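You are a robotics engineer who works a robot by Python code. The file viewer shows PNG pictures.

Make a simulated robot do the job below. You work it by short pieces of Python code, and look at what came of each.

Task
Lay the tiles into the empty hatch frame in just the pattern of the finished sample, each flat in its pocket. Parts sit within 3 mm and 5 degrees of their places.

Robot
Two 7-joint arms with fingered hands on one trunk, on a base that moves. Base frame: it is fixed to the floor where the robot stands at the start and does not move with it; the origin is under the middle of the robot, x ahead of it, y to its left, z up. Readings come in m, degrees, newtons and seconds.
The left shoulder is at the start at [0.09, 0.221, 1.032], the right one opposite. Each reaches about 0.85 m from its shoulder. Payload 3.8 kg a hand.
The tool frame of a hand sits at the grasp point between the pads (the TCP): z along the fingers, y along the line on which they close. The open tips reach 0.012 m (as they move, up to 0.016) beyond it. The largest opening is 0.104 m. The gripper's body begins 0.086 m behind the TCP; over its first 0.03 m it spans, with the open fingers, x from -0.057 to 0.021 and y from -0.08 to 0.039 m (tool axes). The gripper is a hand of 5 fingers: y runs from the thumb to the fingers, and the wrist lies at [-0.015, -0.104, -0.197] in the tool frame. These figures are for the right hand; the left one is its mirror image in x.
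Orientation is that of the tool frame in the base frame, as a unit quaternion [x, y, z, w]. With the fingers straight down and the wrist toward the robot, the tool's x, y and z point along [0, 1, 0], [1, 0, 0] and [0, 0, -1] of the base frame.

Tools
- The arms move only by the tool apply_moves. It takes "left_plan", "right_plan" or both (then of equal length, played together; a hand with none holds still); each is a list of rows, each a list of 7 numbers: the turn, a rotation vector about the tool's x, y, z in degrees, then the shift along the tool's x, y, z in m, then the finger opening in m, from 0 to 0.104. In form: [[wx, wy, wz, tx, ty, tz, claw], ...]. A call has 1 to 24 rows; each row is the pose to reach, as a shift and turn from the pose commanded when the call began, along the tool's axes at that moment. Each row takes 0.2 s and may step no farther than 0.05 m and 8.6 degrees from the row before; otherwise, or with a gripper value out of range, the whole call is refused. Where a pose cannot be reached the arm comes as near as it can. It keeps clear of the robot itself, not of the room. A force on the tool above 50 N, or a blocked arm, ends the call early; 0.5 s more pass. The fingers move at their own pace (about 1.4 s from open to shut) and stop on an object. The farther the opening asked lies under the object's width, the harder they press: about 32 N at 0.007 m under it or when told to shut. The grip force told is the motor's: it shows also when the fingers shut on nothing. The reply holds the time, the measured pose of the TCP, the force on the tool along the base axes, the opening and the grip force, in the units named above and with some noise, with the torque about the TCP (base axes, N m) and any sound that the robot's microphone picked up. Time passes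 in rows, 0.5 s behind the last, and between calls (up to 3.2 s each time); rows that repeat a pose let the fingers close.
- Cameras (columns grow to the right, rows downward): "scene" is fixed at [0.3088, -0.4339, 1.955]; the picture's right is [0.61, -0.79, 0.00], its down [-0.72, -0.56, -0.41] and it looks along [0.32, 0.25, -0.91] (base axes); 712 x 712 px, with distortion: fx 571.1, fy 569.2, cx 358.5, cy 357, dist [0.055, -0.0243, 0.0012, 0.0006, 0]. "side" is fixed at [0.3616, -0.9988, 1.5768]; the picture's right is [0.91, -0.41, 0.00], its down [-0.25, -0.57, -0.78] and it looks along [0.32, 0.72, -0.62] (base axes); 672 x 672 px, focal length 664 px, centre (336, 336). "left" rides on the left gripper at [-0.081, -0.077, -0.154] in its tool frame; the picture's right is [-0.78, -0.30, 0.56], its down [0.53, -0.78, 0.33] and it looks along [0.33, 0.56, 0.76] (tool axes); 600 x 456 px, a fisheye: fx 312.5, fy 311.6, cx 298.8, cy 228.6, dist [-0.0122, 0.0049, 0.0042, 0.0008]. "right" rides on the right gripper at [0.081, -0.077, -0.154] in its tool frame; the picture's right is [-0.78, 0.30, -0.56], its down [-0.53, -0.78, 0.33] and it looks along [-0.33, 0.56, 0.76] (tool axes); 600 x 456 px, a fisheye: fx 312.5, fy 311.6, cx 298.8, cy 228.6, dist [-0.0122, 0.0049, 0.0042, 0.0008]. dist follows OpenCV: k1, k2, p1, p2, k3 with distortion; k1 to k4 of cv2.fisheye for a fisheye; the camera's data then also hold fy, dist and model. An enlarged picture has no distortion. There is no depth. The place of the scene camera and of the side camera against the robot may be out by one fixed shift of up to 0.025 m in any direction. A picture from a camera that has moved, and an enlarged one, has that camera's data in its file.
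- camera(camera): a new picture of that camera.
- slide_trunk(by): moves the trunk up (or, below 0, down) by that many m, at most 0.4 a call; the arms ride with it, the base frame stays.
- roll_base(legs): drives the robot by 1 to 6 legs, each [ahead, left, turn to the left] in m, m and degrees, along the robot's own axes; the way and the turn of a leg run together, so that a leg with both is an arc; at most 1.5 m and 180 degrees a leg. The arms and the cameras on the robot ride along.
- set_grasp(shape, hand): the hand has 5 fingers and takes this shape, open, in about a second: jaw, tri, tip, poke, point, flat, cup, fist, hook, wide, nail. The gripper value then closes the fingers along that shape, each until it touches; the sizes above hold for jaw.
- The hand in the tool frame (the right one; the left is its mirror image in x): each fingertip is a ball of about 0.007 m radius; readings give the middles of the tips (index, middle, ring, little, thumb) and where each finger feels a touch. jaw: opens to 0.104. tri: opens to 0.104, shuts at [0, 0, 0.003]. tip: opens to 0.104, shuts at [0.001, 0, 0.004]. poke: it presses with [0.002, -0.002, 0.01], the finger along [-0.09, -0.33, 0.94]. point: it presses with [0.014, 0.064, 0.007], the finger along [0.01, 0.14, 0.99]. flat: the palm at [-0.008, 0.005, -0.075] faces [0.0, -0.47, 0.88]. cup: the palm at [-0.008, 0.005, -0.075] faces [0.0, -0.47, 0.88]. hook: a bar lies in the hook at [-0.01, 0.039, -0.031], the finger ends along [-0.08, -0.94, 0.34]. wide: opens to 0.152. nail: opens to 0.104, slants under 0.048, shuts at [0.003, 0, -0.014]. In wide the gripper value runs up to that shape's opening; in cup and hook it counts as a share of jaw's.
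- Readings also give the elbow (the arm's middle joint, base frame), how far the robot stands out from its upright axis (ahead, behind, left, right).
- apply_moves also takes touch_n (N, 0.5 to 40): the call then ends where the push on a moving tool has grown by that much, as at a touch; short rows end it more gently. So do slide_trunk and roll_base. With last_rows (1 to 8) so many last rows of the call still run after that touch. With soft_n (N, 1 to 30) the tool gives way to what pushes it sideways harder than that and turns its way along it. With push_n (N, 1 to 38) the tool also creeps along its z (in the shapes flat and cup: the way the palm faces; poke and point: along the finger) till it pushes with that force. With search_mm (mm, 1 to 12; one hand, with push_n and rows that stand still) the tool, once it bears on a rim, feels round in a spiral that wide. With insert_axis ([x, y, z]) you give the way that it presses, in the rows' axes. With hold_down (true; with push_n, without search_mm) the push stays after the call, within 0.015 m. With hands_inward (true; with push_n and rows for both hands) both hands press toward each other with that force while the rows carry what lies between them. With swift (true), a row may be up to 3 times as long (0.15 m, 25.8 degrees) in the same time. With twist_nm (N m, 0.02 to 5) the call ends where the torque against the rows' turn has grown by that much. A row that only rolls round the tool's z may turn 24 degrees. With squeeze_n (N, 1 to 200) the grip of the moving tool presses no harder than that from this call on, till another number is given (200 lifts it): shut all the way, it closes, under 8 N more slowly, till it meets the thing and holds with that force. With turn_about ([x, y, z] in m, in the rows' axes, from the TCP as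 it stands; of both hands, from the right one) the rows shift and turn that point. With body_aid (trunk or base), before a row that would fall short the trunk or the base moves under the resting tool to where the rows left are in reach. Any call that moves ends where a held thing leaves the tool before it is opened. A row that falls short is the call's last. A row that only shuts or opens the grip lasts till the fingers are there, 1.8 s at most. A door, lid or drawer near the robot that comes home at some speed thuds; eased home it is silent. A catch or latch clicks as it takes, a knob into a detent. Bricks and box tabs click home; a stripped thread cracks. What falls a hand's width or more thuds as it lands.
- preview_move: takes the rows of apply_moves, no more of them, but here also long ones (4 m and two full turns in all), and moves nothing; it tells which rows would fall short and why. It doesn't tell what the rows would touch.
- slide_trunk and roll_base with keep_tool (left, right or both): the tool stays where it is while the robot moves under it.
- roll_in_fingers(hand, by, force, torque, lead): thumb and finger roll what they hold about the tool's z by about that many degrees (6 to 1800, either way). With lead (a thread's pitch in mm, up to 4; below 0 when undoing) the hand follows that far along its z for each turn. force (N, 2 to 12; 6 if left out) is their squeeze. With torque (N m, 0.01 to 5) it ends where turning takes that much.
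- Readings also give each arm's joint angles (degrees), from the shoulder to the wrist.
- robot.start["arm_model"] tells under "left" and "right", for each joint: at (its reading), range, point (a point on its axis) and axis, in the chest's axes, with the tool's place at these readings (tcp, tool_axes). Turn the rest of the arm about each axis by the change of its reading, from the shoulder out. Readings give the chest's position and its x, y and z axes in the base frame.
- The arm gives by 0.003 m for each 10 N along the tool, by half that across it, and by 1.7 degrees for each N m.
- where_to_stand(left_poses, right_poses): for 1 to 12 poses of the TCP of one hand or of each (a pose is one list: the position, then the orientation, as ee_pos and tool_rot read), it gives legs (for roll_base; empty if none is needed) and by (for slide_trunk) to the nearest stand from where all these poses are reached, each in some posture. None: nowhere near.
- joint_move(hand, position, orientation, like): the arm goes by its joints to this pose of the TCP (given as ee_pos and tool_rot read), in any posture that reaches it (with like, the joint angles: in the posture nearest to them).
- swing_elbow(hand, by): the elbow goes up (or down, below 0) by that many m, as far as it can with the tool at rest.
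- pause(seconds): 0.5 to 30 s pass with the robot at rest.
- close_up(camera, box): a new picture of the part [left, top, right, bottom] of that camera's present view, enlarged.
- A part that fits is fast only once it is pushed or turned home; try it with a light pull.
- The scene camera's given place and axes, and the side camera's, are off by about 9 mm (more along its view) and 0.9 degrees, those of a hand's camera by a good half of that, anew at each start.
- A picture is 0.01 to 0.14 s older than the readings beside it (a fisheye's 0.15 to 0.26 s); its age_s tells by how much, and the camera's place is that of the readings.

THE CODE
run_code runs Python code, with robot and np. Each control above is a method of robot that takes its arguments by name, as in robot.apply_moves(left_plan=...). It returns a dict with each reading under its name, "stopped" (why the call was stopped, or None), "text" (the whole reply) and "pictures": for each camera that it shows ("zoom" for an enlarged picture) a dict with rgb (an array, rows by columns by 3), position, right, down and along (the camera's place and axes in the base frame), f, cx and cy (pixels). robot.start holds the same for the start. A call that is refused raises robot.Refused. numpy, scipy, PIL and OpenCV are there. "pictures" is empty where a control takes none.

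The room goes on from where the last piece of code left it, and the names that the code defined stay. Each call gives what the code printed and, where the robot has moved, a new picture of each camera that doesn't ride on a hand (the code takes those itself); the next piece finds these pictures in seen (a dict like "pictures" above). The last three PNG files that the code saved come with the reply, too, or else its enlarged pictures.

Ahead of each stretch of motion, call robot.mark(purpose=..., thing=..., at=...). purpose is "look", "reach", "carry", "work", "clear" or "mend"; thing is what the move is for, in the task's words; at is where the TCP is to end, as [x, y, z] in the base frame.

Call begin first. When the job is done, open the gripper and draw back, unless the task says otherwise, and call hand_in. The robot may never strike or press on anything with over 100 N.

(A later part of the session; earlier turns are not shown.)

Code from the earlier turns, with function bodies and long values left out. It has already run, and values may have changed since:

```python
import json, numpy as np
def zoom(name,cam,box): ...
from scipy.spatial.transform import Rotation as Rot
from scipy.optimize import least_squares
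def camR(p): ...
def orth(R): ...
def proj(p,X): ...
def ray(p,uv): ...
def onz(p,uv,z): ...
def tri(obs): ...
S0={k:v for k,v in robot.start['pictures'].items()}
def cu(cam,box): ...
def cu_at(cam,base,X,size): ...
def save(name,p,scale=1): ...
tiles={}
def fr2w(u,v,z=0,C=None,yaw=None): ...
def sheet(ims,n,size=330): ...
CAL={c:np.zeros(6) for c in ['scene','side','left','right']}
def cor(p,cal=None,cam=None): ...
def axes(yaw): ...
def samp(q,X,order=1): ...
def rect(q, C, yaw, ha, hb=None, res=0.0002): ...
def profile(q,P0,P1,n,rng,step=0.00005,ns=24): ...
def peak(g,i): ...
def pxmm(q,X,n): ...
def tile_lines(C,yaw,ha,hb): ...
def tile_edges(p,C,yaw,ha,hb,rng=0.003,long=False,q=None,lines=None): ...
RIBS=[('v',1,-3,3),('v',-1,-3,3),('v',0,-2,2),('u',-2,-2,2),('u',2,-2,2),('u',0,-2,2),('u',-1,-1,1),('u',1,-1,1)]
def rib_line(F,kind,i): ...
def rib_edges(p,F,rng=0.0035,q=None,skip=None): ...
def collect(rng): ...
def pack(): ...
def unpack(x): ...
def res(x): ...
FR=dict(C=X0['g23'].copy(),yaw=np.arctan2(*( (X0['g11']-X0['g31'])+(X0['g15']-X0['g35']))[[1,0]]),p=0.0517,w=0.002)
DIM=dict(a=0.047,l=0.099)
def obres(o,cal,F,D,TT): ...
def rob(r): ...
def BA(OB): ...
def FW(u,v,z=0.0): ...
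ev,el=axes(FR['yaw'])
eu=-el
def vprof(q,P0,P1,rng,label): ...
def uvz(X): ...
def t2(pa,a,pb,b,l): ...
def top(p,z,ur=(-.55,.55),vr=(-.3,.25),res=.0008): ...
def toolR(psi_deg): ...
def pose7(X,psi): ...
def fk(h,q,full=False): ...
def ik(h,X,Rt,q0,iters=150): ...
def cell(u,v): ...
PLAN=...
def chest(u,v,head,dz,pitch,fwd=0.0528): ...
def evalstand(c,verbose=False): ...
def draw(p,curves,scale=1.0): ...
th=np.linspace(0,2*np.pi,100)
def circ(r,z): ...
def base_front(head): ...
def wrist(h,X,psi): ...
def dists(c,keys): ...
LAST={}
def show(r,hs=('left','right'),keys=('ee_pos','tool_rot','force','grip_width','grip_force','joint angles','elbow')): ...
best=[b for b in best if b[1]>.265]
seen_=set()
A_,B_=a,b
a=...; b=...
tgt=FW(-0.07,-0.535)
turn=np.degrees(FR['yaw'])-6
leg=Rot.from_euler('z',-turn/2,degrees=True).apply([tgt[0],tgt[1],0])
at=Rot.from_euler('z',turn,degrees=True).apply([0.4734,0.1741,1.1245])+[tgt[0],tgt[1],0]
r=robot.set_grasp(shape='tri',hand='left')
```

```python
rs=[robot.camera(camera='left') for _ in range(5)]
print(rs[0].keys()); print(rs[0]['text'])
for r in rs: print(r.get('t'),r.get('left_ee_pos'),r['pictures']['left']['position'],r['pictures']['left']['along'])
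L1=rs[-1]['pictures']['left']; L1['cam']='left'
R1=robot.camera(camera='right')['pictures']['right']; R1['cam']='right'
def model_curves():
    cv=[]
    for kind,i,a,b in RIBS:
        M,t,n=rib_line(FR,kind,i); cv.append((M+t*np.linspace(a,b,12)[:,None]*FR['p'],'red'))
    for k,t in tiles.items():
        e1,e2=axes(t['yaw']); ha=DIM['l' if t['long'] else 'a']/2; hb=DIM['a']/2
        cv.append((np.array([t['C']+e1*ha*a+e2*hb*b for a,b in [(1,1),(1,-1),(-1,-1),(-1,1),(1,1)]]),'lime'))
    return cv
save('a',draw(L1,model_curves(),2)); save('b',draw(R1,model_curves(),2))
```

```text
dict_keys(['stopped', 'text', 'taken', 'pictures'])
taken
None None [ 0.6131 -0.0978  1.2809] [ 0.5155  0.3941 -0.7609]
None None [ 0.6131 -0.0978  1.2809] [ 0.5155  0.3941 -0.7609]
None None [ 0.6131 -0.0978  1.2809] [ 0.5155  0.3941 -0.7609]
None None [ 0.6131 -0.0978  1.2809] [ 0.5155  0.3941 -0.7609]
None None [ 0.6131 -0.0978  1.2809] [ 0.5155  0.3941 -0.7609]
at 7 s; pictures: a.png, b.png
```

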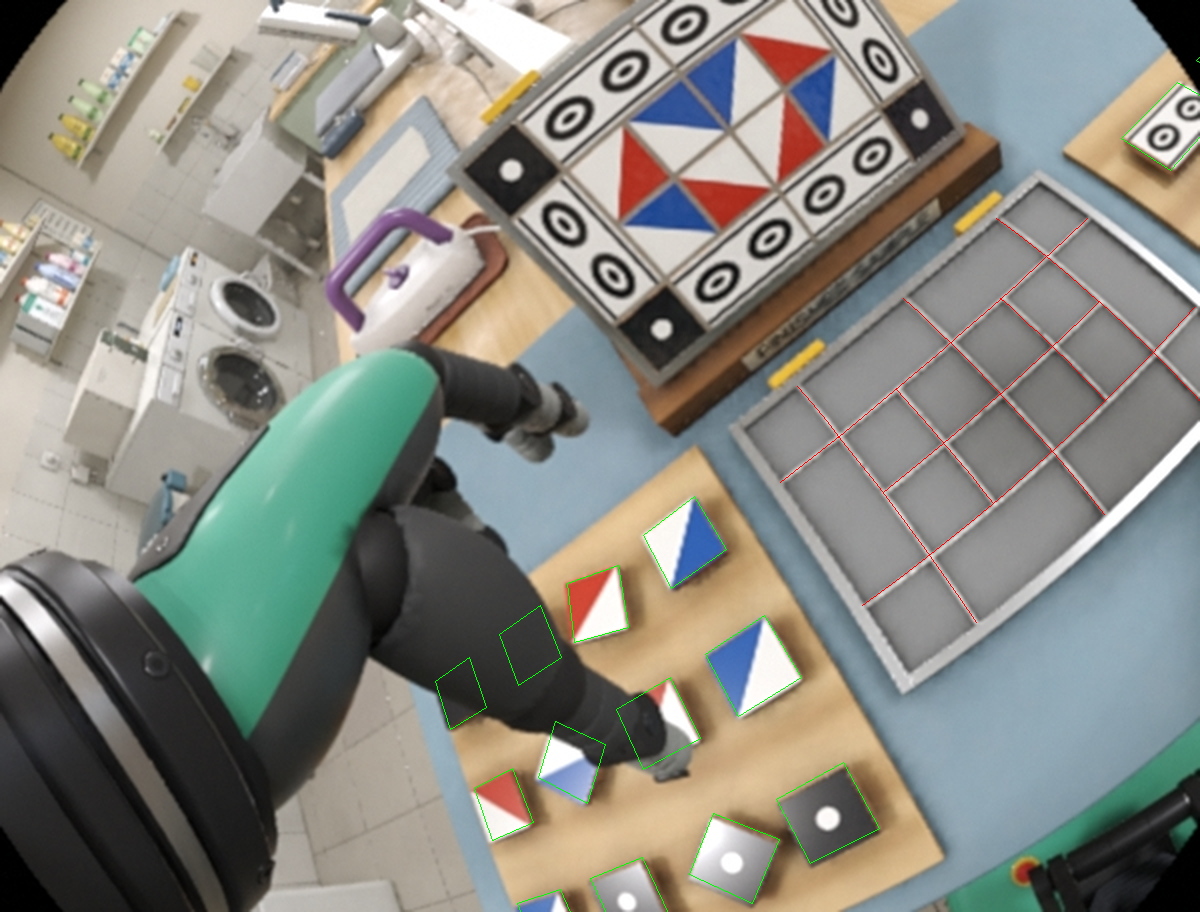

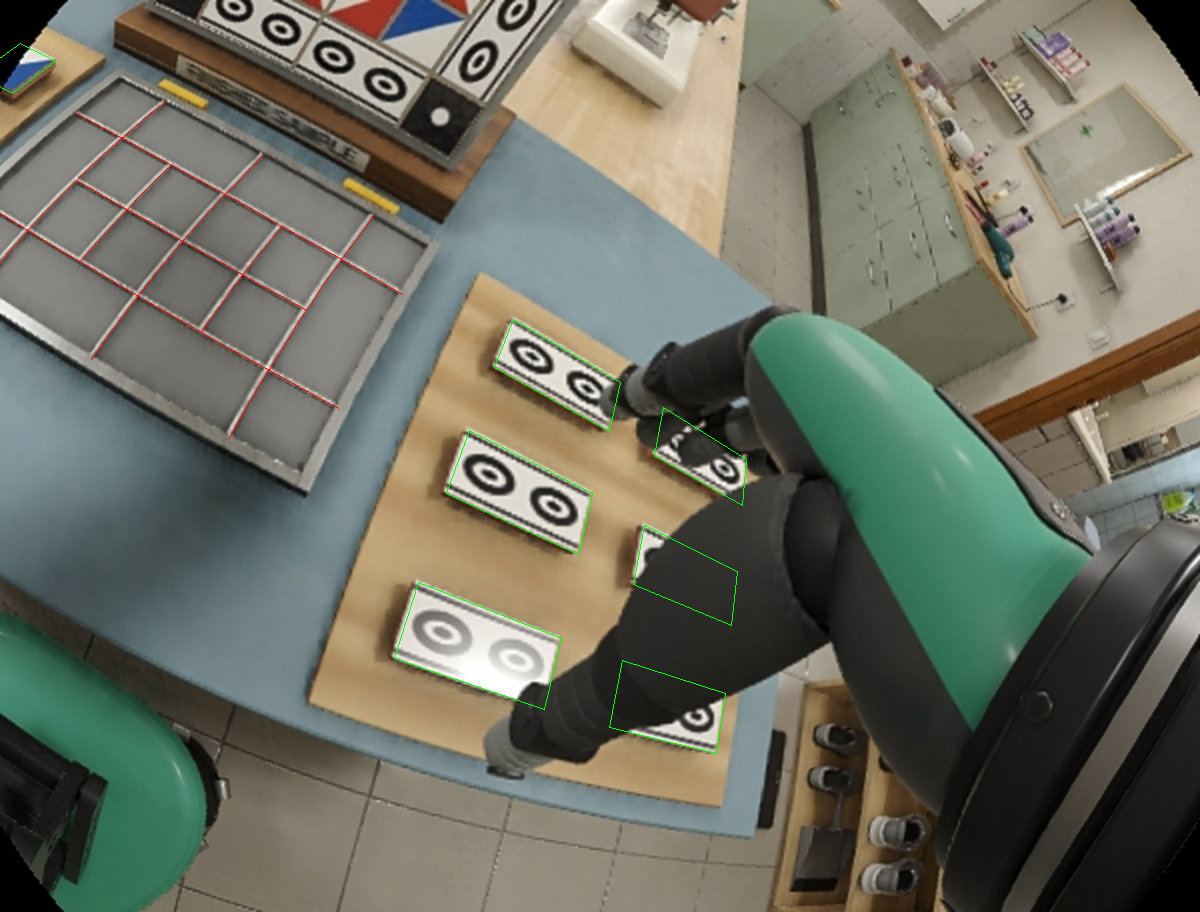

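```python
TH=0.0083
for k,t in tiles.items(): t['R']=Rot.from_euler('z',t['yaw']).as_matrix(); t['state']='tray'
def hdim(t): return DIM['l' if t['long'] else 'a']/2,DIM['a']/2
def withpose(p,o,R):
    q=dict(p); q['position']=np.array(o,float); q['right'],q['down'],q['along']=R.T; return q
def posecor(p):
    q=cor(p); return q['position'],camR(q)
def lines3(C,R,ha,hb):
    e1,e2=R[:,0],R[:,1]
    return [(C+e1*ha,e2,e1,hb),(C-e1*ha,e2,-e1,hb),(C+e2*hb,e1,e2,ha),(C-e2*hb,e1,-e2,ha)]
def seg_hits_box(o,X,C,R,h):
    a=R.T@(o-C); d=(X-o)@R
    with np.errstate(divide='ignore',invalid='ignore'):
        t1=(-h-a)/d; t2_=(h-a)/d
    tn_=np.minimum(t1,t2_).max(1); tf=np.maximum(t1,t2_).min(1)
    return (tn_<tf)&(tn_<0.998)&(tf>0)
def seg_hits_caps(o,X,caps):
    hit=np.zeros(len(X),bool); d=X-o; L=np.linalg.norm(d,axis=1); d=d/L[:,None]
    for A,B,r in caps:
        n=max(2,int(np.linalg.norm(B-A)/(r*.5))+1)
        for P in np.linspace(A,B,n):
            s=np.clip(d@(P-o),0.0,L); hit|=np.linalg.norm(o+d*s[:,None]-P,axis=1)<r
    return hit
def hand_caps(h,X,R,w):
    m=1 if h=='right' else -1; y=w/2+.007; f=lambda *a:X+R@np.array([m*a[0],a[1],a[2]])
    return [(f(0,-y,.003),f(0,-y-.002,-.02),.0095),(f(0,-y-.002,-.02),f(.004,-.5*y-.012,-.055),.013),(f(.004,-.5*y-.012,-.055),f(.005,-.032,-.09),.022),
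     (f(.008,y,.003),f(.009,y+.004,-.015),.0095),(f(.009,y+.004,-.015),f(.011,.6*y+.022,-.04),.012),(f(.011,.6*y+.022,-.04),f(.012,.025,-.078),.013),
     (f(-.009,y,.004),f(-.009,y+.006,-.015),.0095),(f(-.009,y+.006,-.015),f(-.009,.6*y+.03,-.045),.012),(f(-.009,.6*y+.03,-.045),f(-.009,.025,-.08),.013),
     (f(-.03,-.008,-.05),f(-.035,.02,-.045),.015),(f(-.015,.0,-.09),f(-.015,-.05,-.125),.04),(f(-.015,-.05,-.125),f(-.015,-.104,-.197),.048)]
def occluded(o,X,caps,own=None):
    X=np.atleast_2d(X); hit=seg_hits_caps(o,X,caps)
    for k,t in tiles.items():
        if k==own: continue
        ha,hb=hdim(t); hit|=seg_hits_box(o,X,t['C']-t['R'][:,2]*TH/2,t['R'],np.array([ha+.001,hb+.001,TH/2+.0005]))
    return hit
def inview(q,X,m=5):
    uv=proj(q,X)[0]; H,W=q['rgb'].shape[:2]
    return (X-q['position'])@q['along']>0.02 and -m<uv[0]<W+m and -m<uv[1]<H+m
def obs_tile(q,k,caps,rng,t=None):
    t=t or tiles[k]; ha,hb=hdim(t); L=lines3(t['C'],t['R'],ha,hb)
    e=tile_edges(None,None,None,ha,hb,rng,t['long'],q=q,lines=L)
    if not e: return None
    j=np.array([a[0] for a in e]); uv=np.array([a[1] for a in e]); d=ray(q,uv); n=t['R'][:,2]
    X=q['position']+d*(((t['C']-q['position'])@n)/(d@n))[:,None]
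    tt=np.array([L[i][1] for i in j])
    ok=~(occluded(q['position'],X,caps,k)|occluded(q['position'],X+tt*.003,caps,k)|occluded(q['position'],X-tt*.003,caps,k))
    if not ok.any(): return None
    return dict(k=k,j=j[ok],dc=d[ok]@camR(q),M=np.array([L[i][0] for i in j])[ok],t=tt[ok],X=X[ok])
def obs_ribs(q,caps,rng):
    e=rib_edges(None,FR,rng,q=q)
    if not e: return None
    L=[rib_line(FR,r[0],r[1]) for r in RIBS]; uv=np.array([a[2] for a in e]); X=onz(q,uv,FR['C'][2])
    M=np.array([L[a[0]][0]+L[a[0]][2]*a[1]*FR['w']/2 for a in e]); tt=np.array([L[a[0]][1] for a in e]); nn=np.array([L[a[0]][2] for a in e])
    ok=np.ones(len(X),bool)
    for dd in (tt*.008,-tt*.008,nn*.004,-nn*.004): ok&=~occluded(q['position'],X+dd,caps)
    if not ok.any(): return None
    return dict(k='F',dc=ray(q,uv)[ok]@camR(q),M=M[ok],t=tt[ok],X=X[ok])
def lineres(o,R,dc,M,t,X):
    d=dc@R.T; nn=np.cross(d,t); nn/=np.linalg.norm(nn,axis=1)[:,None]
    return np.einsum('ij,ij->i',nn,M-o)/np.linalg.norm(X-o,axis=1)
def robs(r,c): return np.sign(r)*c*np.sqrt(np.log1p((r/c)**2))
def pnp(pics,o,R,caps,skip=(),rngs=(.004,.0015),prior=(.002,.004),verbose=True):
    o0,R0=o.copy(),R.copy()
    for rng in rngs:
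        ob=[]
        for p in pics:
            q=withpose(p,o,R); ob.append(obs_ribs(q,caps,rng))
            for k,t in tiles.items():
                if k not in skip and t['state'] in('tray','laid') and inview(q,t['C'],80) and pxmm(q,t['C'],t['R'][:,0])>1.5 and pxmm(q,t['C'],t['R'][:,1])>1.5: ob.append(obs_tile(q,k,caps,rng))
        ob=[x for x in ob if x]; A={f:np.concatenate([x[f] for x in ob]) for f in ('dc','M','t','X')}
        x=np.r_[o-o0,Rot.from_matrix(R0.T@R).as_rotvec()]
        for c in (10,3,1):
            f=lambda x:np.r_[robs(lineres(o0+x[:3],R0@Rot.from_rotvec(x[3:]).as_matrix(),**A)/.0005,c),x[:3]/prior[0],x[3:]/prior[1]]
            s=least_squares(f,x,x_scale=.001); x=s.x
        o=o0+x[:3]; R=R0@Rot.from_rotvec(x[3:]).as_matrix()
    r=lineres(o,R,**A); sd=np.sqrt(np.diag(np.linalg.inv(s.jac.T@s.jac)))
    if verbose: print('pnp n',len(r),'in',int((np.abs(r)<.001).sum()),'med mrad',round(np.median(np.abs(r))*1e3,3),'shift mm',(x[:3]*1e3).round(2),'rot mrad',(x[3:]*1e3).round(1),'sd',(sd[:3]*1e3).round(2))
    return o,R
def shots(h,Xs,size=150):
    b=robot.camera(camera=h)['pictures'][h]; b['cam']=h; q=cor(b); out=[]
    for X in Xs:
        X=np.asarray(X); uv=proj(q,X)[0]
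        if -20<uv[0]<620 and -20<uv[1]<476: out.append(cu_at(h,q,X,size))
    return b,out
def rdpose(h,r=None):
    r=r or LAST; return np.array(r[h+'_ee_pos']),Rot.from_quat(r[h+'_tool_rot']).as_matrix()
V={}
b,zs=shots('left',[FW(-.1,0),FW(.05,0),tiles['bA']['C'],tiles['bC']['C'],tiles['k4']['C'],tiles['bB']['C']],140)
caps=hand_caps('left',*rdpose('left'),.102)+hand_caps('right',*rdpose('right'),.104)
V['L1']=(b,zs,pnp(zs,*posecor(b),caps))
b,zs=shots('right',[FW(-.06,0),FW(.1,0),tiles['L1']['C'],tiles['L3']['C'],tiles['L5']['C']],140)
V['R1']=(b,zs,pnp(zs,*posecor(b),caps))
for h,k in [('left','L1'),('right','R1')]:
    b,zs,(o,R)=V[k]; X,Rt=rdpose(h)
    print(h,'nominal cam in tool',Rt.T@(b['position']-X),(Rt.T@orth(camR(b))).T.round(4).tolist(),'pnp cam in tool',Rt.T@(o-X))
def capcurves(caps): return [(np.linspace(A,B,4),'yellow') for A,B,r in caps]
b,zs,(o,R)=V['L1']
def drawq(q,curves,scale=1.0):
    q=dict(q); q['cam']='none'; CAL['none']=np.zeros(6); return draw(q,curves,scale)
save('a',drawq(withpose(b,o,R),model_curves()+capcurves(caps),2))
```

```text
pnp n 337 in 293 med mrad 0.174 shift mm [ 2.61  1.78 -3.51] rot mrad [-0.1  2.2 -1.7] sd [0.29 0.16 0.11]
pnp n 175 in 175 med mrad 0.124 shift mm [ 0.53 -1.21 -0.87] rot mrad [-1.1  0.1 -1.5] sd [0.23 0.18 0.18]
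left nominal cam in tool [-0.0813 -0.0776 -0.1548] [[-0.7766, -0.2949, 0.5567], [0.5343, -0.7765, 0.3339], [0.3338, 0.5568, 0.7606]] pnp cam in tool [-0.0788 -0.0773 -0.1552]
right nominal cam in tool [ 0.083  -0.0773 -0.1562] [[-0.7758, 0.2979, -0.5562], [-0.5365, -0.7754, 0.3331], [-0.3321, 0.5569, 0.7613]] pnp cam in tool [ 0.077  -0.0747 -0.15  ]
at 7 s; pictures: a.png
```

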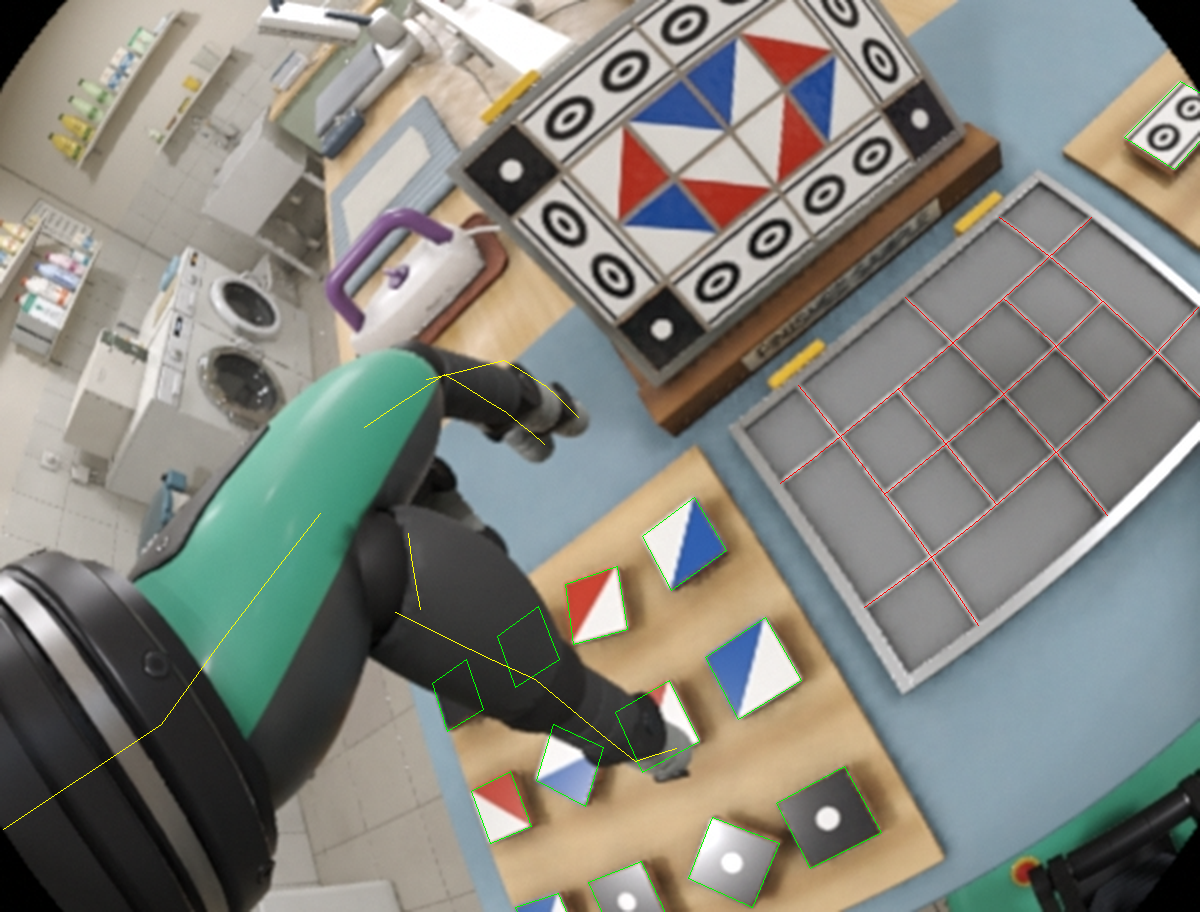

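```python
def sphere_curve(o,C,r):
    d=(C-o); L=np.linalg.norm(d); d/=L; a=np.cross(d,[0,0,1.]); a/=np.linalg.norm(a); b=np.cross(d,a)
    rr=r*L/np.sqrt(L*L-r*r)
    return C+rr*(np.cos(th)[:,None]*a+np.sin(th)[:,None]*b)
TIPZ={}; ims=[]
for h,key in [('left','L1'),('right','R1')]:
    X,Rt=rdpose(h); tips=X+np.array(LAST[h+'_fingertips'])@Rt.T
    for cam in ['scene','side',h]:
        for i in (4,0):
            if cam==h: base=withpose(V[key][0],*V[key][2])
            else: base=cor(S0[cam])
            p=cu_at(cam,base,tips[i],40 if cam!=h else 60); q=withpose(p,base['position'],camR(base)); TIPZ[(h,cam,i)]=q
            ims.append(drawq(q,[(sphere_curve(q['position'],tips[j],.007),'red') for j in (0,1,4)]))
save('a',sheet(ims[:6],3,450)); save('b',sheet(ims[6:],3,450))
```

```text
at 7 s; pictures: a.png, b.png
```

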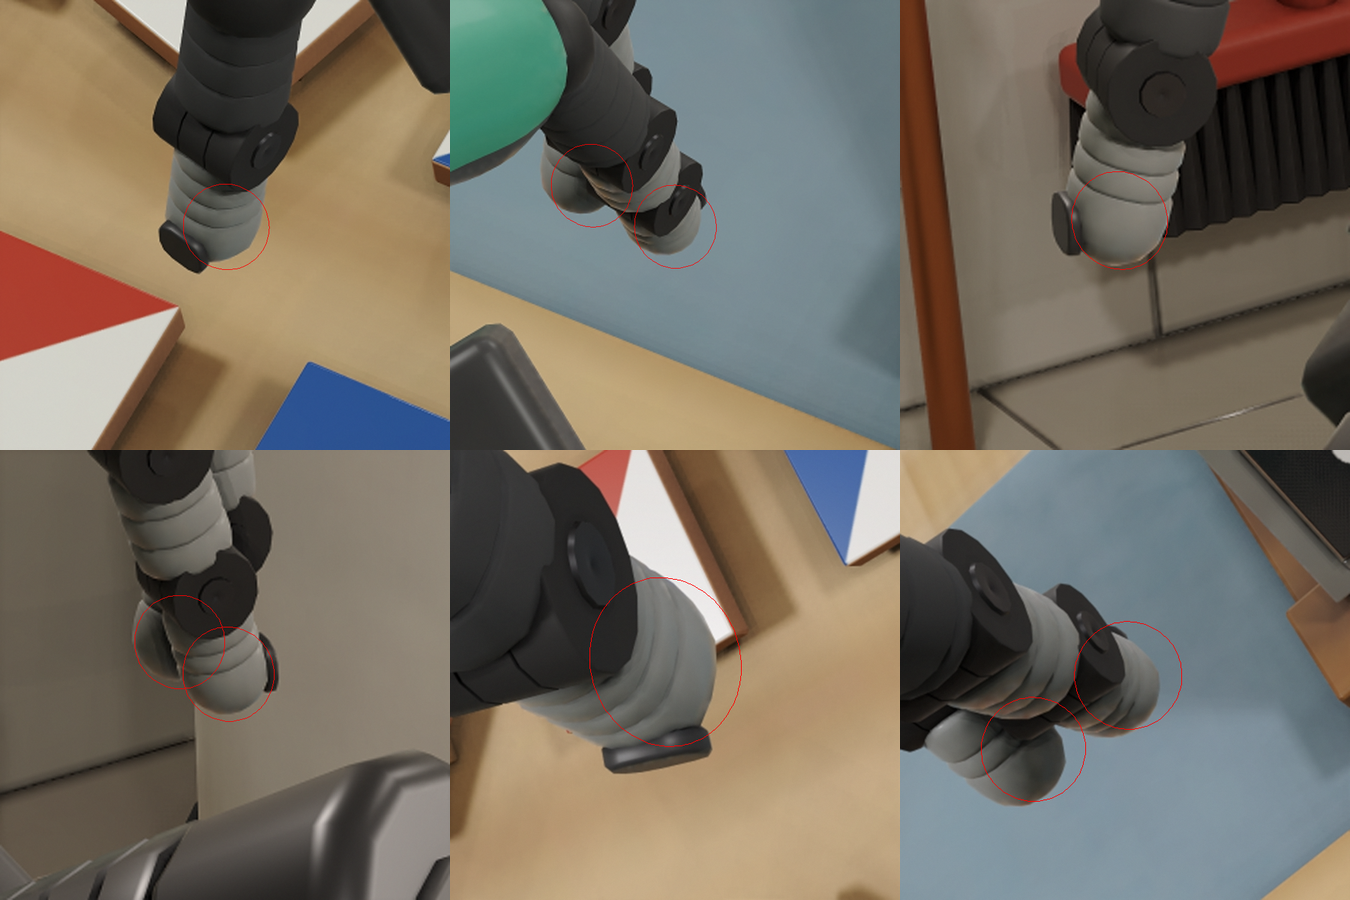

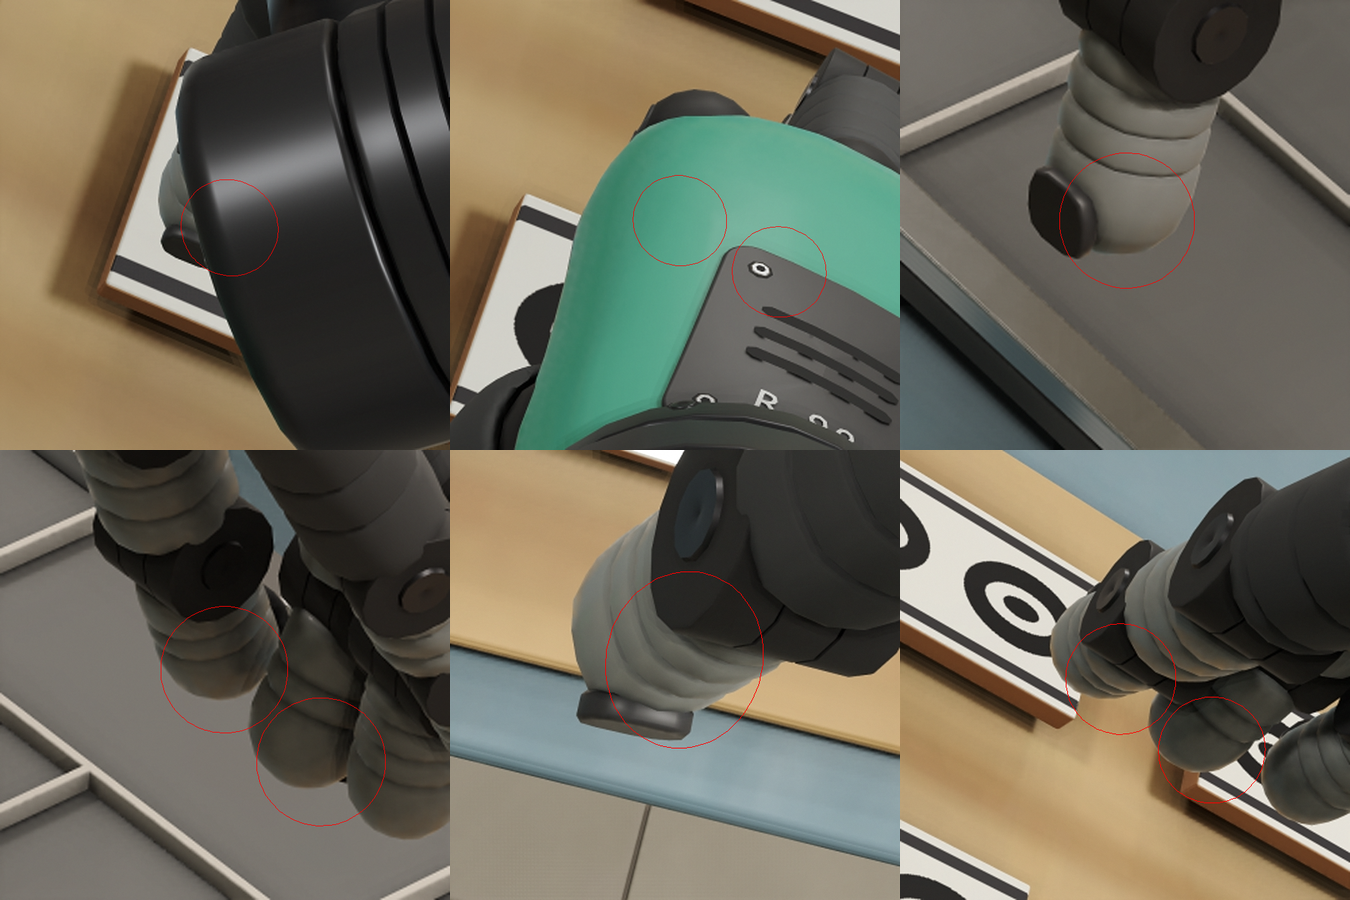

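```python
OUT={('left','scene',4):((0,0),{4:[(262,222),(258,238),(249,251),(235,258),(220,261),(167,215)]}),
('left','scene',0):((450,0),{0:[(699,225),(692,241),(680,251),(665,254),(648,249),(637,240)],1:[(543,175),(548,194),(563,208),(582,213),(598,210)]}),
('left','side',4):((900,0),{4:[(1168,222),(1160,245),(1145,259),(1120,265),(1098,261),(1083,250)]}),
('left','side',0):((0,450),{0:[(183,680),(192,698),(208,710),(228,713),(248,707),(263,694)],1:[(134,640),(138,660),(152,676),(172,682)]}),
('left','left',4):((450,450),{4:[(712,638),(716,670),(712,700),(703,725)]}),
('left','left',0):((900,450),{0:[(1140,645),(1154,664),(1159,688),(1153,712),(1138,729),(1115,737)],1:[(1062,745),(1063,768),(1053,790),(1036,802),(1015,805),(995,798)]}),
('right','side',4):((900,0),{4:[(1193,195),(1183,225),(1165,243),(1140,253),(1112,253)]}),
('right','side',0):((0,450),{0:[(165,672),(190,693),(220,699),(248,692)],1:[(250,715),(254,748),(275,776),(305,787),(335,781)]}),
('right','right',4):((450,450),{4:[(576,598),(572,630),(580,668),(590,690)]}),
('right','right',0):((900,450),{0:[(1062,612),(1052,635),(1053,660),(1066,683),(1088,695),(1112,697)],1:[(1150,715),(1155,742),(1172,762),(1196,769),(1222,764),(1242,745)]}),
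('right','scene',4):((0,0),{4:[(165,175),(159,200),(162,222)]})}
HE={}
RAD=None
for h,key in [('left','L1'),('right','R1')]:
    X,Rt=rdpose(h); ft=np.array(LAST[h+'_fingertips']); ob=[]
    for (hh,cam,i),(org,D) in OUT.items():
        if hh!=h: continue
        q=TIPZ[(hh,cam,i)]; sc=q['rgb'].shape[0]/450
        for j,pp in D.items():
            uv=(np.array(pp)-org+.5)*sc-.5
            for d in ray(q,uv): ob.append((q['position'],d,j,cam))
    def f(x):
        R=Rt@Rot.from_rotvec(x[3:6]).as_matrix(); rad={0:x[6],1:x[7],4:x[8]}; dj={0:x[9:12],1:x[12:15],4:x[15:18]}
        r=[(np.linalg.norm(np.cross(d,X+x[:3]+R@(ft[j]+dj[j])-o))-rad[j])/.0002 for o,d,j,c in ob]
        return np.r_[r,x[3:6]/.002,(x[6:9]-(RAD if RAD is not None else .007))/(.0001 if RAD is not None else .001),x[9:]/.0004]
    s=least_squares(f,np.r_[np.zeros(6),.007,.007,.007,np.zeros(9)],x_scale=.001); x=s.x
    print(h,'shift',x[:3]*1e3,'rot',x[3:6]*1e3,'rad',x[6:9]*1e3,'tips',(x[9:]*1e3).round(2),'rms',np.sqrt(np.mean(s.fun[:len(ob)]**2))*.2,'sd',np.sqrt(np.diag(np.linalg.inv(s.jac.T@s.jac)))[:3]*1e3)
    RAD=x[6:9].copy()
    Xt=X+x[:3]; R=Rt@Rot.from_rotvec(x[3:6]).as_matrix(); o,Rc=V[key][2]
    HE[h]=(R.T@(o-Xt),R.T@Rc); print('  cam in tool',HE[h][0],HE[h][1].T.round(4).tolist())
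    V[key+'tcp']=(Xt,R)
```

```text
left shift [ 0.7042  3.313  -0.637 ] rot [ 1.3852 -0.0518 -0.7932] rad [6.6179 6.2766 7.6721] tips [ 0.23  0.24  0.13  0.02 -0.1   0.35 -0.25 -0.14 -0.47] rms 0.18699080056535106 sd [0.2505 0.2521 0.2679]
  cam in tool [-0.082  -0.0786 -0.1557] [[-0.7752, -0.296, 0.5581], [0.5365, -0.7749, 0.3342], [0.3336, 0.5585, 0.7595]]
right shift [1.2064 4.33   1.2159] rot [ 0.4813 -0.149   0.1762] rad [6.6546 6.3609 7.6623] tips [ 0.09  0.38  0.44 -0.1  -0.4  -0.28  0.    0.03 -0.16] rms 0.1359628208630914 sd [0.2486 0.2428 0.262 ]
  cam in tool [ 0.0728 -0.0765 -0.1487] [[-0.7746, 0.2985, -0.5576], [-0.5374, -0.7755, 0.3314], [-0.3335, 0.5564, 0.7611]]
at 7 s; pictures: none, as the robot has not moved
```

```python
def psi_of(R): return (np.degrees(np.arctan2(R[1,1],R[0,1])-FR['yaw'])+180)%360-180
def tilt_of(R): return np.degrees(np.array([R[:,2]@eu,R[:,2]@ev]))
CMD={h:[V[k+'tcp'][0].copy(),toolR(psi_of(V[k+'tcp'][1]))] for h,k in [('left','L1'),('right','R1')]}
CLAW={'left':0.102,'right':0.104}
LOG=[]
def rows_of(h,poses):
    X0_,R0=CMD[h]; rows=[]
    for X,R,c in poses:
        rows.append([float(a) for a in np.r_[np.degrees(Rot.from_matrix(R0.T@R).as_rotvec()),R0.T@(X-X0_),c]])
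    return rows
def steps(h,poses):
    P=[tuple(CMD[h])]+[p[:2] for p in poses]
    return (max(np.linalg.norm(a[0]-b[0]) for a,b in zip(P,P[1:])),max(np.degrees(Rot.from_matrix(a[1].T@b[1]).magnitude()) for a,b in zip(P,P[1:])))
def preview(**pl):
    r=robot.preview_move(**{h+'_plan':rows_of(h,p) for h,p in pl.items()}); return r['text']
def go(pl,quiet=False,**kw):
    r=robot.apply_moves(**{h+'_plan':rows_of(h,p) for h,p in pl.items()},**kw)
    LAST.update(r)
    for h,p in pl.items():
        CMD[h]=[p[-1][0].copy(),p[-1][1].copy()]; CLAW[h]=p[-1][2]
        X,R=rdpose(h); LOG.append((h,CMD[h][0].copy(),CMD[h][1].copy(),X,R))
        if not quiet: print('t',r['t'],h,'stopped',r['stopped'],'| read-cmd mm',((X-CMD[h][0])*1e3).round(1),'F',r[h+'_force'],'w',r[h+'_grip_width'],'gf',r[h+'_grip_force'],'q',r[h+'_joint angles'],'elbow z',r[h+'_elbow'][2])
    known=('t:','left_','right_','trunk travel','robot x','stands out','chest')
    extra=[l for l in r['text'].split('\n') if not l.startswith(known) or 'touch' in l or 'feel' in l]
    if extra: print('  ',extra)
    return r
def sm(x): x=np.clip(x,0,1); return x*x*(3-2*x)
def trap(x,a=0.25):
    # smooth trapezoid of speed, a = share of each ramp
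    x=np.clip(x,0,1); v=1/(1-a)
    return np.where(x<a,v*x*x/(2*a),np.where(x>1-a,1-v*(1-x)**2/(2*a),v*(x-a/2)))
def path(A,RA,B,RB,c0,c1,top=None,lead=2,tail=2,vmax=0.044,wmax=8.2,cdelay=0,nmin=3):
    # lift for lead rows, travel, sink for tail rows; the phases overlap so that the path flows
    rv=Rot.from_matrix(RA.T@RB).as_rotvec(); ang=np.degrees(np.linalg.norm(rv)); D=np.linalg.norm((B-A)[:2])
    n=nmin
    while True:
        N=n+lead+tail; i=np.arange(1,N+1); a=min(0.4,2.5/n); f=trap((i-lead)/n,a)
        if top is None: z=A[2]+(B[2]-A[2])*sm(i/N)
        else:
            nu=min(lead+3,N/2); nd=min(tail+3,N-nu)
            z=A[2]+(top-A[2])*sm(i/nu)+(B[2]-top)*sm((i-(N-nd))/nd)
        P=[np.r_[(A+(B-A)*ff)[:2],zz] for ff,zz in zip(f,z)]
        st=np.linalg.norm(np.diff([A]+P,axis=0),axis=1).max(); w=np.diff(np.r_[0,f]).max()*ang
        if st<=vmax and w<=wmax: break
        n+=1
    return [(p,RA@Rot.from_rotvec(rv*ff).as_matrix(),c0 if j<cdelay else c1) for j,(p,ff) in enumerate(zip(P,f))]
def tile_psi(k,near):
    a=np.degrees(tiles[k]['yaw']-FR['yaw']); return a+90*np.round((near-a)/90)
ZT=tiles['k1']['C'][2]
k='bC'; B=tiles[k]['C']+[0,0,0.025]; RB=toolR(tile_psi(k,0))
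pl=path(*CMD['left'],B,RB,0.062,0.062,lead=0,tail=1)
print(len(pl),steps('left',pl),preview(left=pl))
robot.mark(purpose='reach',thing='blue and white tile',at=tiles[k]['C'].round(3).tolist())
r=go({'left':pl}); print(r['left_fingertips'])
```

```text
7 (np.float64(0.04277020545415969), np.float64(1.5636281540905463)) every row is in reach
left fingertips at the last pose, as now bent (base frame): [[0.73, 0.032, 0.927], [0.728, 0.049, 0.926], [0.659, 0.05, 0.981], [0.655, 0.061, 0.985], [0.614, 0.015, 0.928]]
t 9.2 left stopped None | read-cmd mm [-0.  -3.5  0.9] F [-0.7, -0.3, 0.2] w 0.0627 gf 0.2 q [69.4, 66.7, -76.0, 125.8, 42.2, -73.1, 69.6] elbow z 1.1487
   ["left joints allow a turn about the tool's z of: [220.0, -110.0]"]
[[-0.0084, 0.0384, 0.0037], [0.0082, 0.0379, 0.0045], [0.0252, -0.0066, -0.0553], [0.0371, -0.0079, -0.0619], [0.0004, -0.0391, 0.0033]]
at 9 s; pictures: scene, side
```

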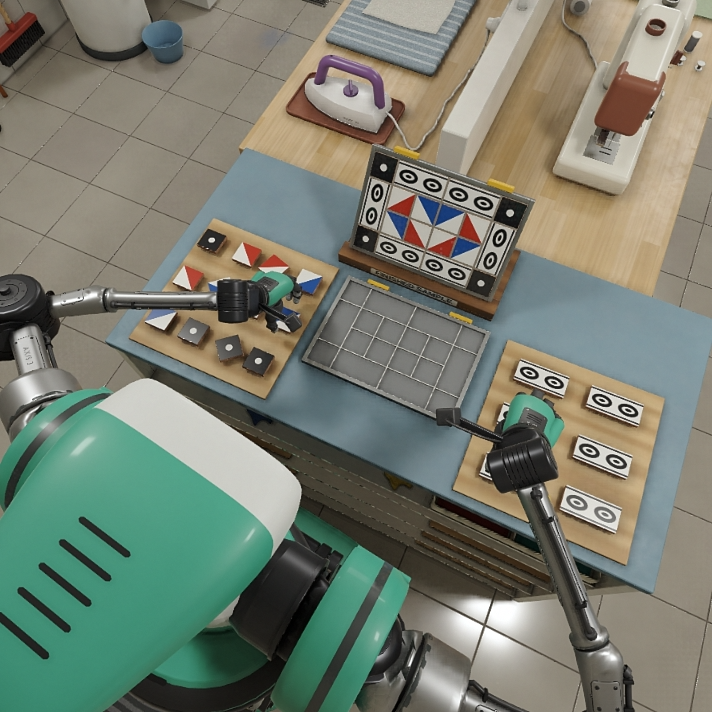

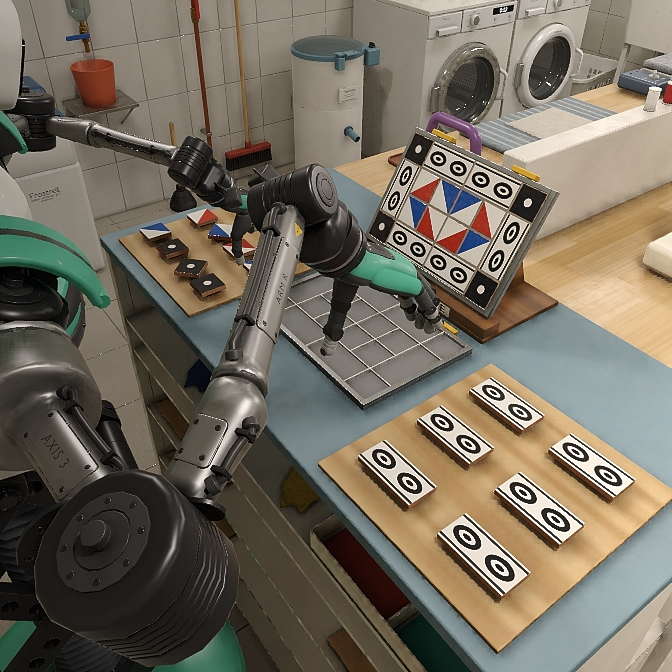

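```python
TRUE={h:(V[k+'tcp'][0].copy(),V[k+'tcp'][1].copy()) for h,k in [('left','L1'),('right','R1')]}
def cam_of(h,X,R): return X+R@HE[h][0],R@HE[h][1]
def tcp_of(h,o,Rc):
    R=Rc@HE[h][1].T; return o-R@HE[h][0],R
def allcaps(h=None,pose=None):
    c=[]
    for hh in ('left','right'):
        X,R=pose if hh==h else CMD[hh]; c+=hand_caps(hh,X,R,LAST[hh+'_grip_width'])
    return c
def look(h,Xs,size=150,skip=(),guess=None,prior=(.002,.006),rngs=(.004,.0015)):
    b=robot.camera(camera=h)['pictures'][h]; b['cam']=h
    X,R=guess or CMD[h]; o,Rc=cam_of(h,X,R); q=withpose(b,o,Rc); zs=[]
    for P in Xs:
        uv=proj(q,P)[0]
        if 10<uv[0]<590 and 10<uv[1]<446: zs.append(cu_at(h,q,P,size))
    o,Rc=pnp(zs,o,Rc,allcaps(h,(X,R)),skip,rngs,prior)
    TRUE[h]=tcp_of(h,o,Rc); X,R=TRUE[h]; d=X-CMD[h][0]
    print(h,'true-cmd uvz mm',(np.array([d@eu,d@ev,d[2]])*1e3).round(2),'dpsi',round(psi_of(R)-psi_of(CMD[h][1]),2),'tilt',tilt_of(R).round(2),'true-read',((X-rdpose(h)[0])*1e3).round(1))
    return withpose(b,o,Rc),[withpose(z,o,Rc) for z in zs]
b,zs=look('left',[tiles['bC']['C'],tiles['bA']['C'],FW(-.1,0),FW(-.08,-.07),tiles['k4']['C']])
save('a',drawq(b,model_curves()+capcurves(allcaps()),2)); save('b',zs[0])
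print('tile in tool',TRUE['left'][1].T@(tiles['bC']['C']-TRUE['left'][0]))
```

```text
pnp n 87 in 74 med mrad 0.123 shift mm [0.21 0.16 0.55] rot mrad [-2.   1.8  5.8] sd [0.15 0.15 0.12]
left true-cmd uvz mm [-0.19 -0.12  0.4 ] dpsi -0.22 tilt [-0.14 -0.25] true-read [-0.1  3.7 -0.5]
tile in tool [-0.0003  0.0002  0.0254]
at 9 s; pictures: a.png, b.png
```

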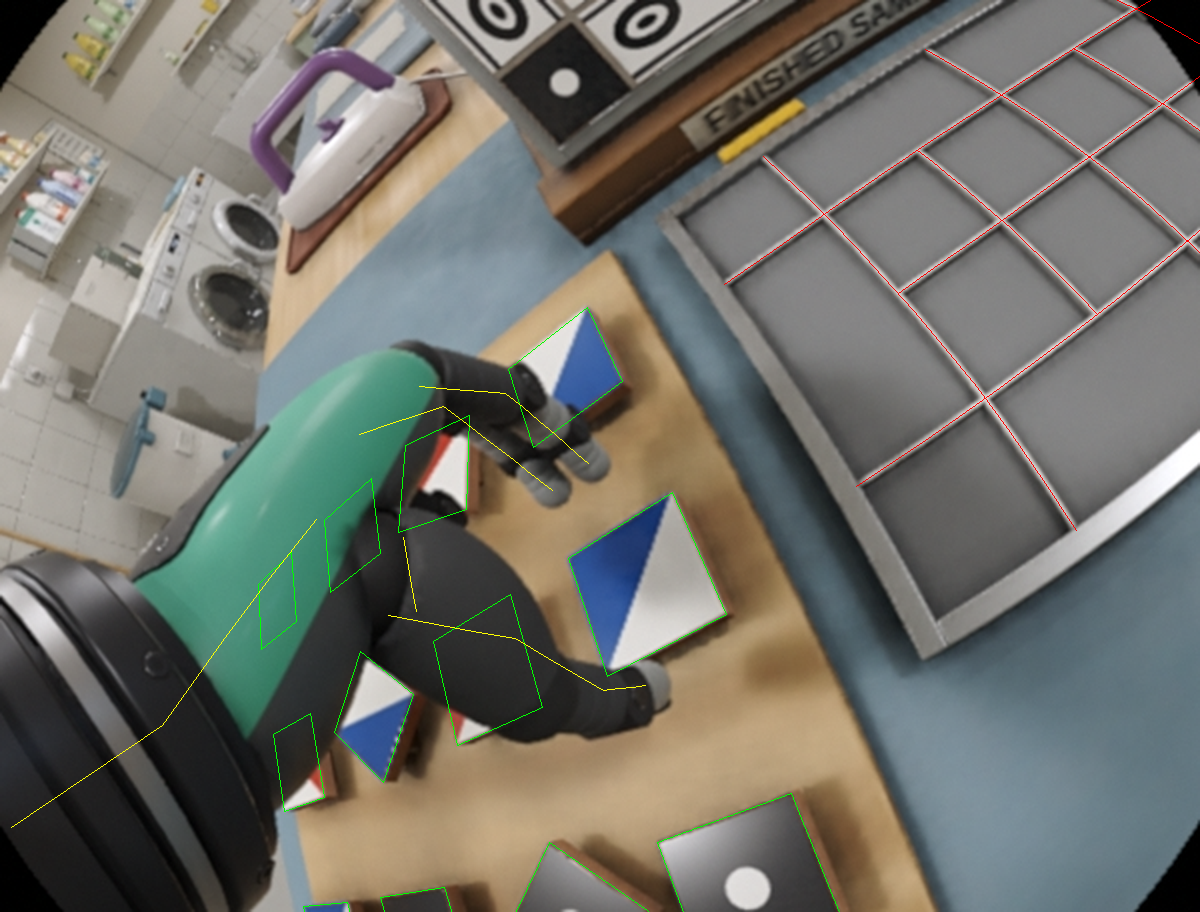

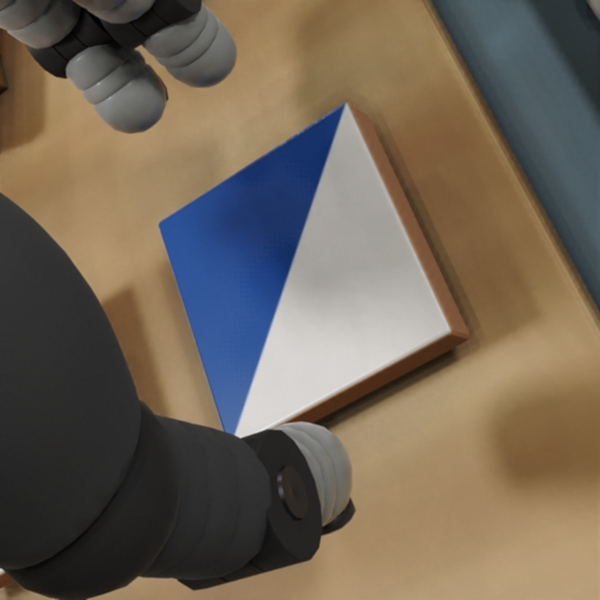

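```python
GZ=0.0015
k='bC'; B=tiles[k]['C']+[0,0,GZ-0.0004]; RB=toolR(tile_psi(k,0)+0.2)
pl=path(*CMD['left'],B,RB,0.062,0.062,lead=0,tail=0,nmin=3)+[(B,RB,0.062),(B,RB,0.0)]
r=go({'left':pl},squeeze_n=8); print(r['text'])
b,zs=look('left',[tiles['bC']['C'],tiles['bA']['C'],FW(-.11,0),FW(-.1,-.07),tiles['k4']['C']],skip=('bC',))
save('a',drawq(zs[0],model_curves(),2))
```

```text
t 12.0 left stopped None | read-cmd mm [ 0.7 -2.8  0.4] F [0.3, 0.8, 0.2] w 0.044 gf 8.1 q [66.7, 65.9, -77.3, 124.4, 38.5, -71.2, 71.4] elbow z 1.1373
   ['left_touch: [[-0.0084, 0.0232, 0.0039], [0.0095, 0.0228, 0.0035], -, -, [0.0, -0.025, 0.0032]]', "left joints allow a turn about the tool's z of: [220.0, -110.0]"]
t: 12.0
left_ee_pos: [0.6727, 0.0283, 0.9066]
left_tool_rot: [0.626, 0.78, -0.002, -0.002]
left_force: [0.3, 0.8, 0.2]
left_mean force: [0.07, -0.18, 0.03]
left_wrist_torque: [0.0, -0.02, 0.02]
left_grip_width: 0.044
left_grip_force: 8.1
left_shape: tri
left_fingertips: [[-0.0079, 0.028, 0.0032], [0.0088, 0.0283, 0.0031], [0.0252, -0.0072, -0.0603], [0.0359, -0.0085, -0.0672], [-0.0006, -0.031, 0.0034]]
left_touch: [[-0.0084, 0.0232, 0.0039], [0.0095, 0.0228, 0.0035], -, -, [0.0, -0.025, 0.0032]]
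left_joint angles: [66.7, 65.9, -77.3, 124.4, 38.5, -71.2, 71.4]
left_elbow: [0.3432, 0.2574, 1.1373]
right_ee_pos: [0.6562, -0.4599, 1.1002]
right_tool_rot: [0.668, 0.744, 0.0, 0.0]
right_force: [-0.2, 0.1, 0.5]
right_mean force: [-0.03, -0.03, -0.03]
right_wrist_torque: [0.01, -0.02, 0.04]
right_grip_width: 0.1036
right_grip_force: 0.1
right_shape: jaw
right_fingertips: [[0.0063, 0.058, 0.0025], [-0.0106, 0.0592, 0.0045], [-0.0285, 0.0588, -0.0005], [-0.043, 0.0566, -0.0191], [-0.0005, -0.0587, 0.0021]]
right_joint angles: [71.3, 87.9, -45.5, 136.9, 76.9, -80.4, 49.3]
right_elbow: [0.3565, -0.7345, 1.2082]
left joints allow a turn about the tool's z of: [220.0, -110.0]
trunk travel left (down, up): [-0.275, 0.182]
robot x, y, heading: [0.2304, -0.231, 6.1]
stands out: [0.532, 0.346, 0.545, 0.58]
chest position: [0.2243, -0.2322, 1.2049]
chest axes: [[0.9904, 0.1084, -0.0862], [-0.1088, 0.9941, 0.0], [0.0857, 0.0094, 0.9963]]
pnp n 41 in 40 med mrad 0.17 shift mm [ 1.5  -0.27 -0.02] rot mrad [-4.1 -0.3  1.7] sd [0.25 0.26 0.36]
left true-cmd uvz mm [ 0.12  0.76 -0.1 ] dpsi 0.07 tilt [-0.14 -0.2 ] true-read [ 0.1  2.9 -0.5]
at 12 s; pictures: scene, side, a.png
```

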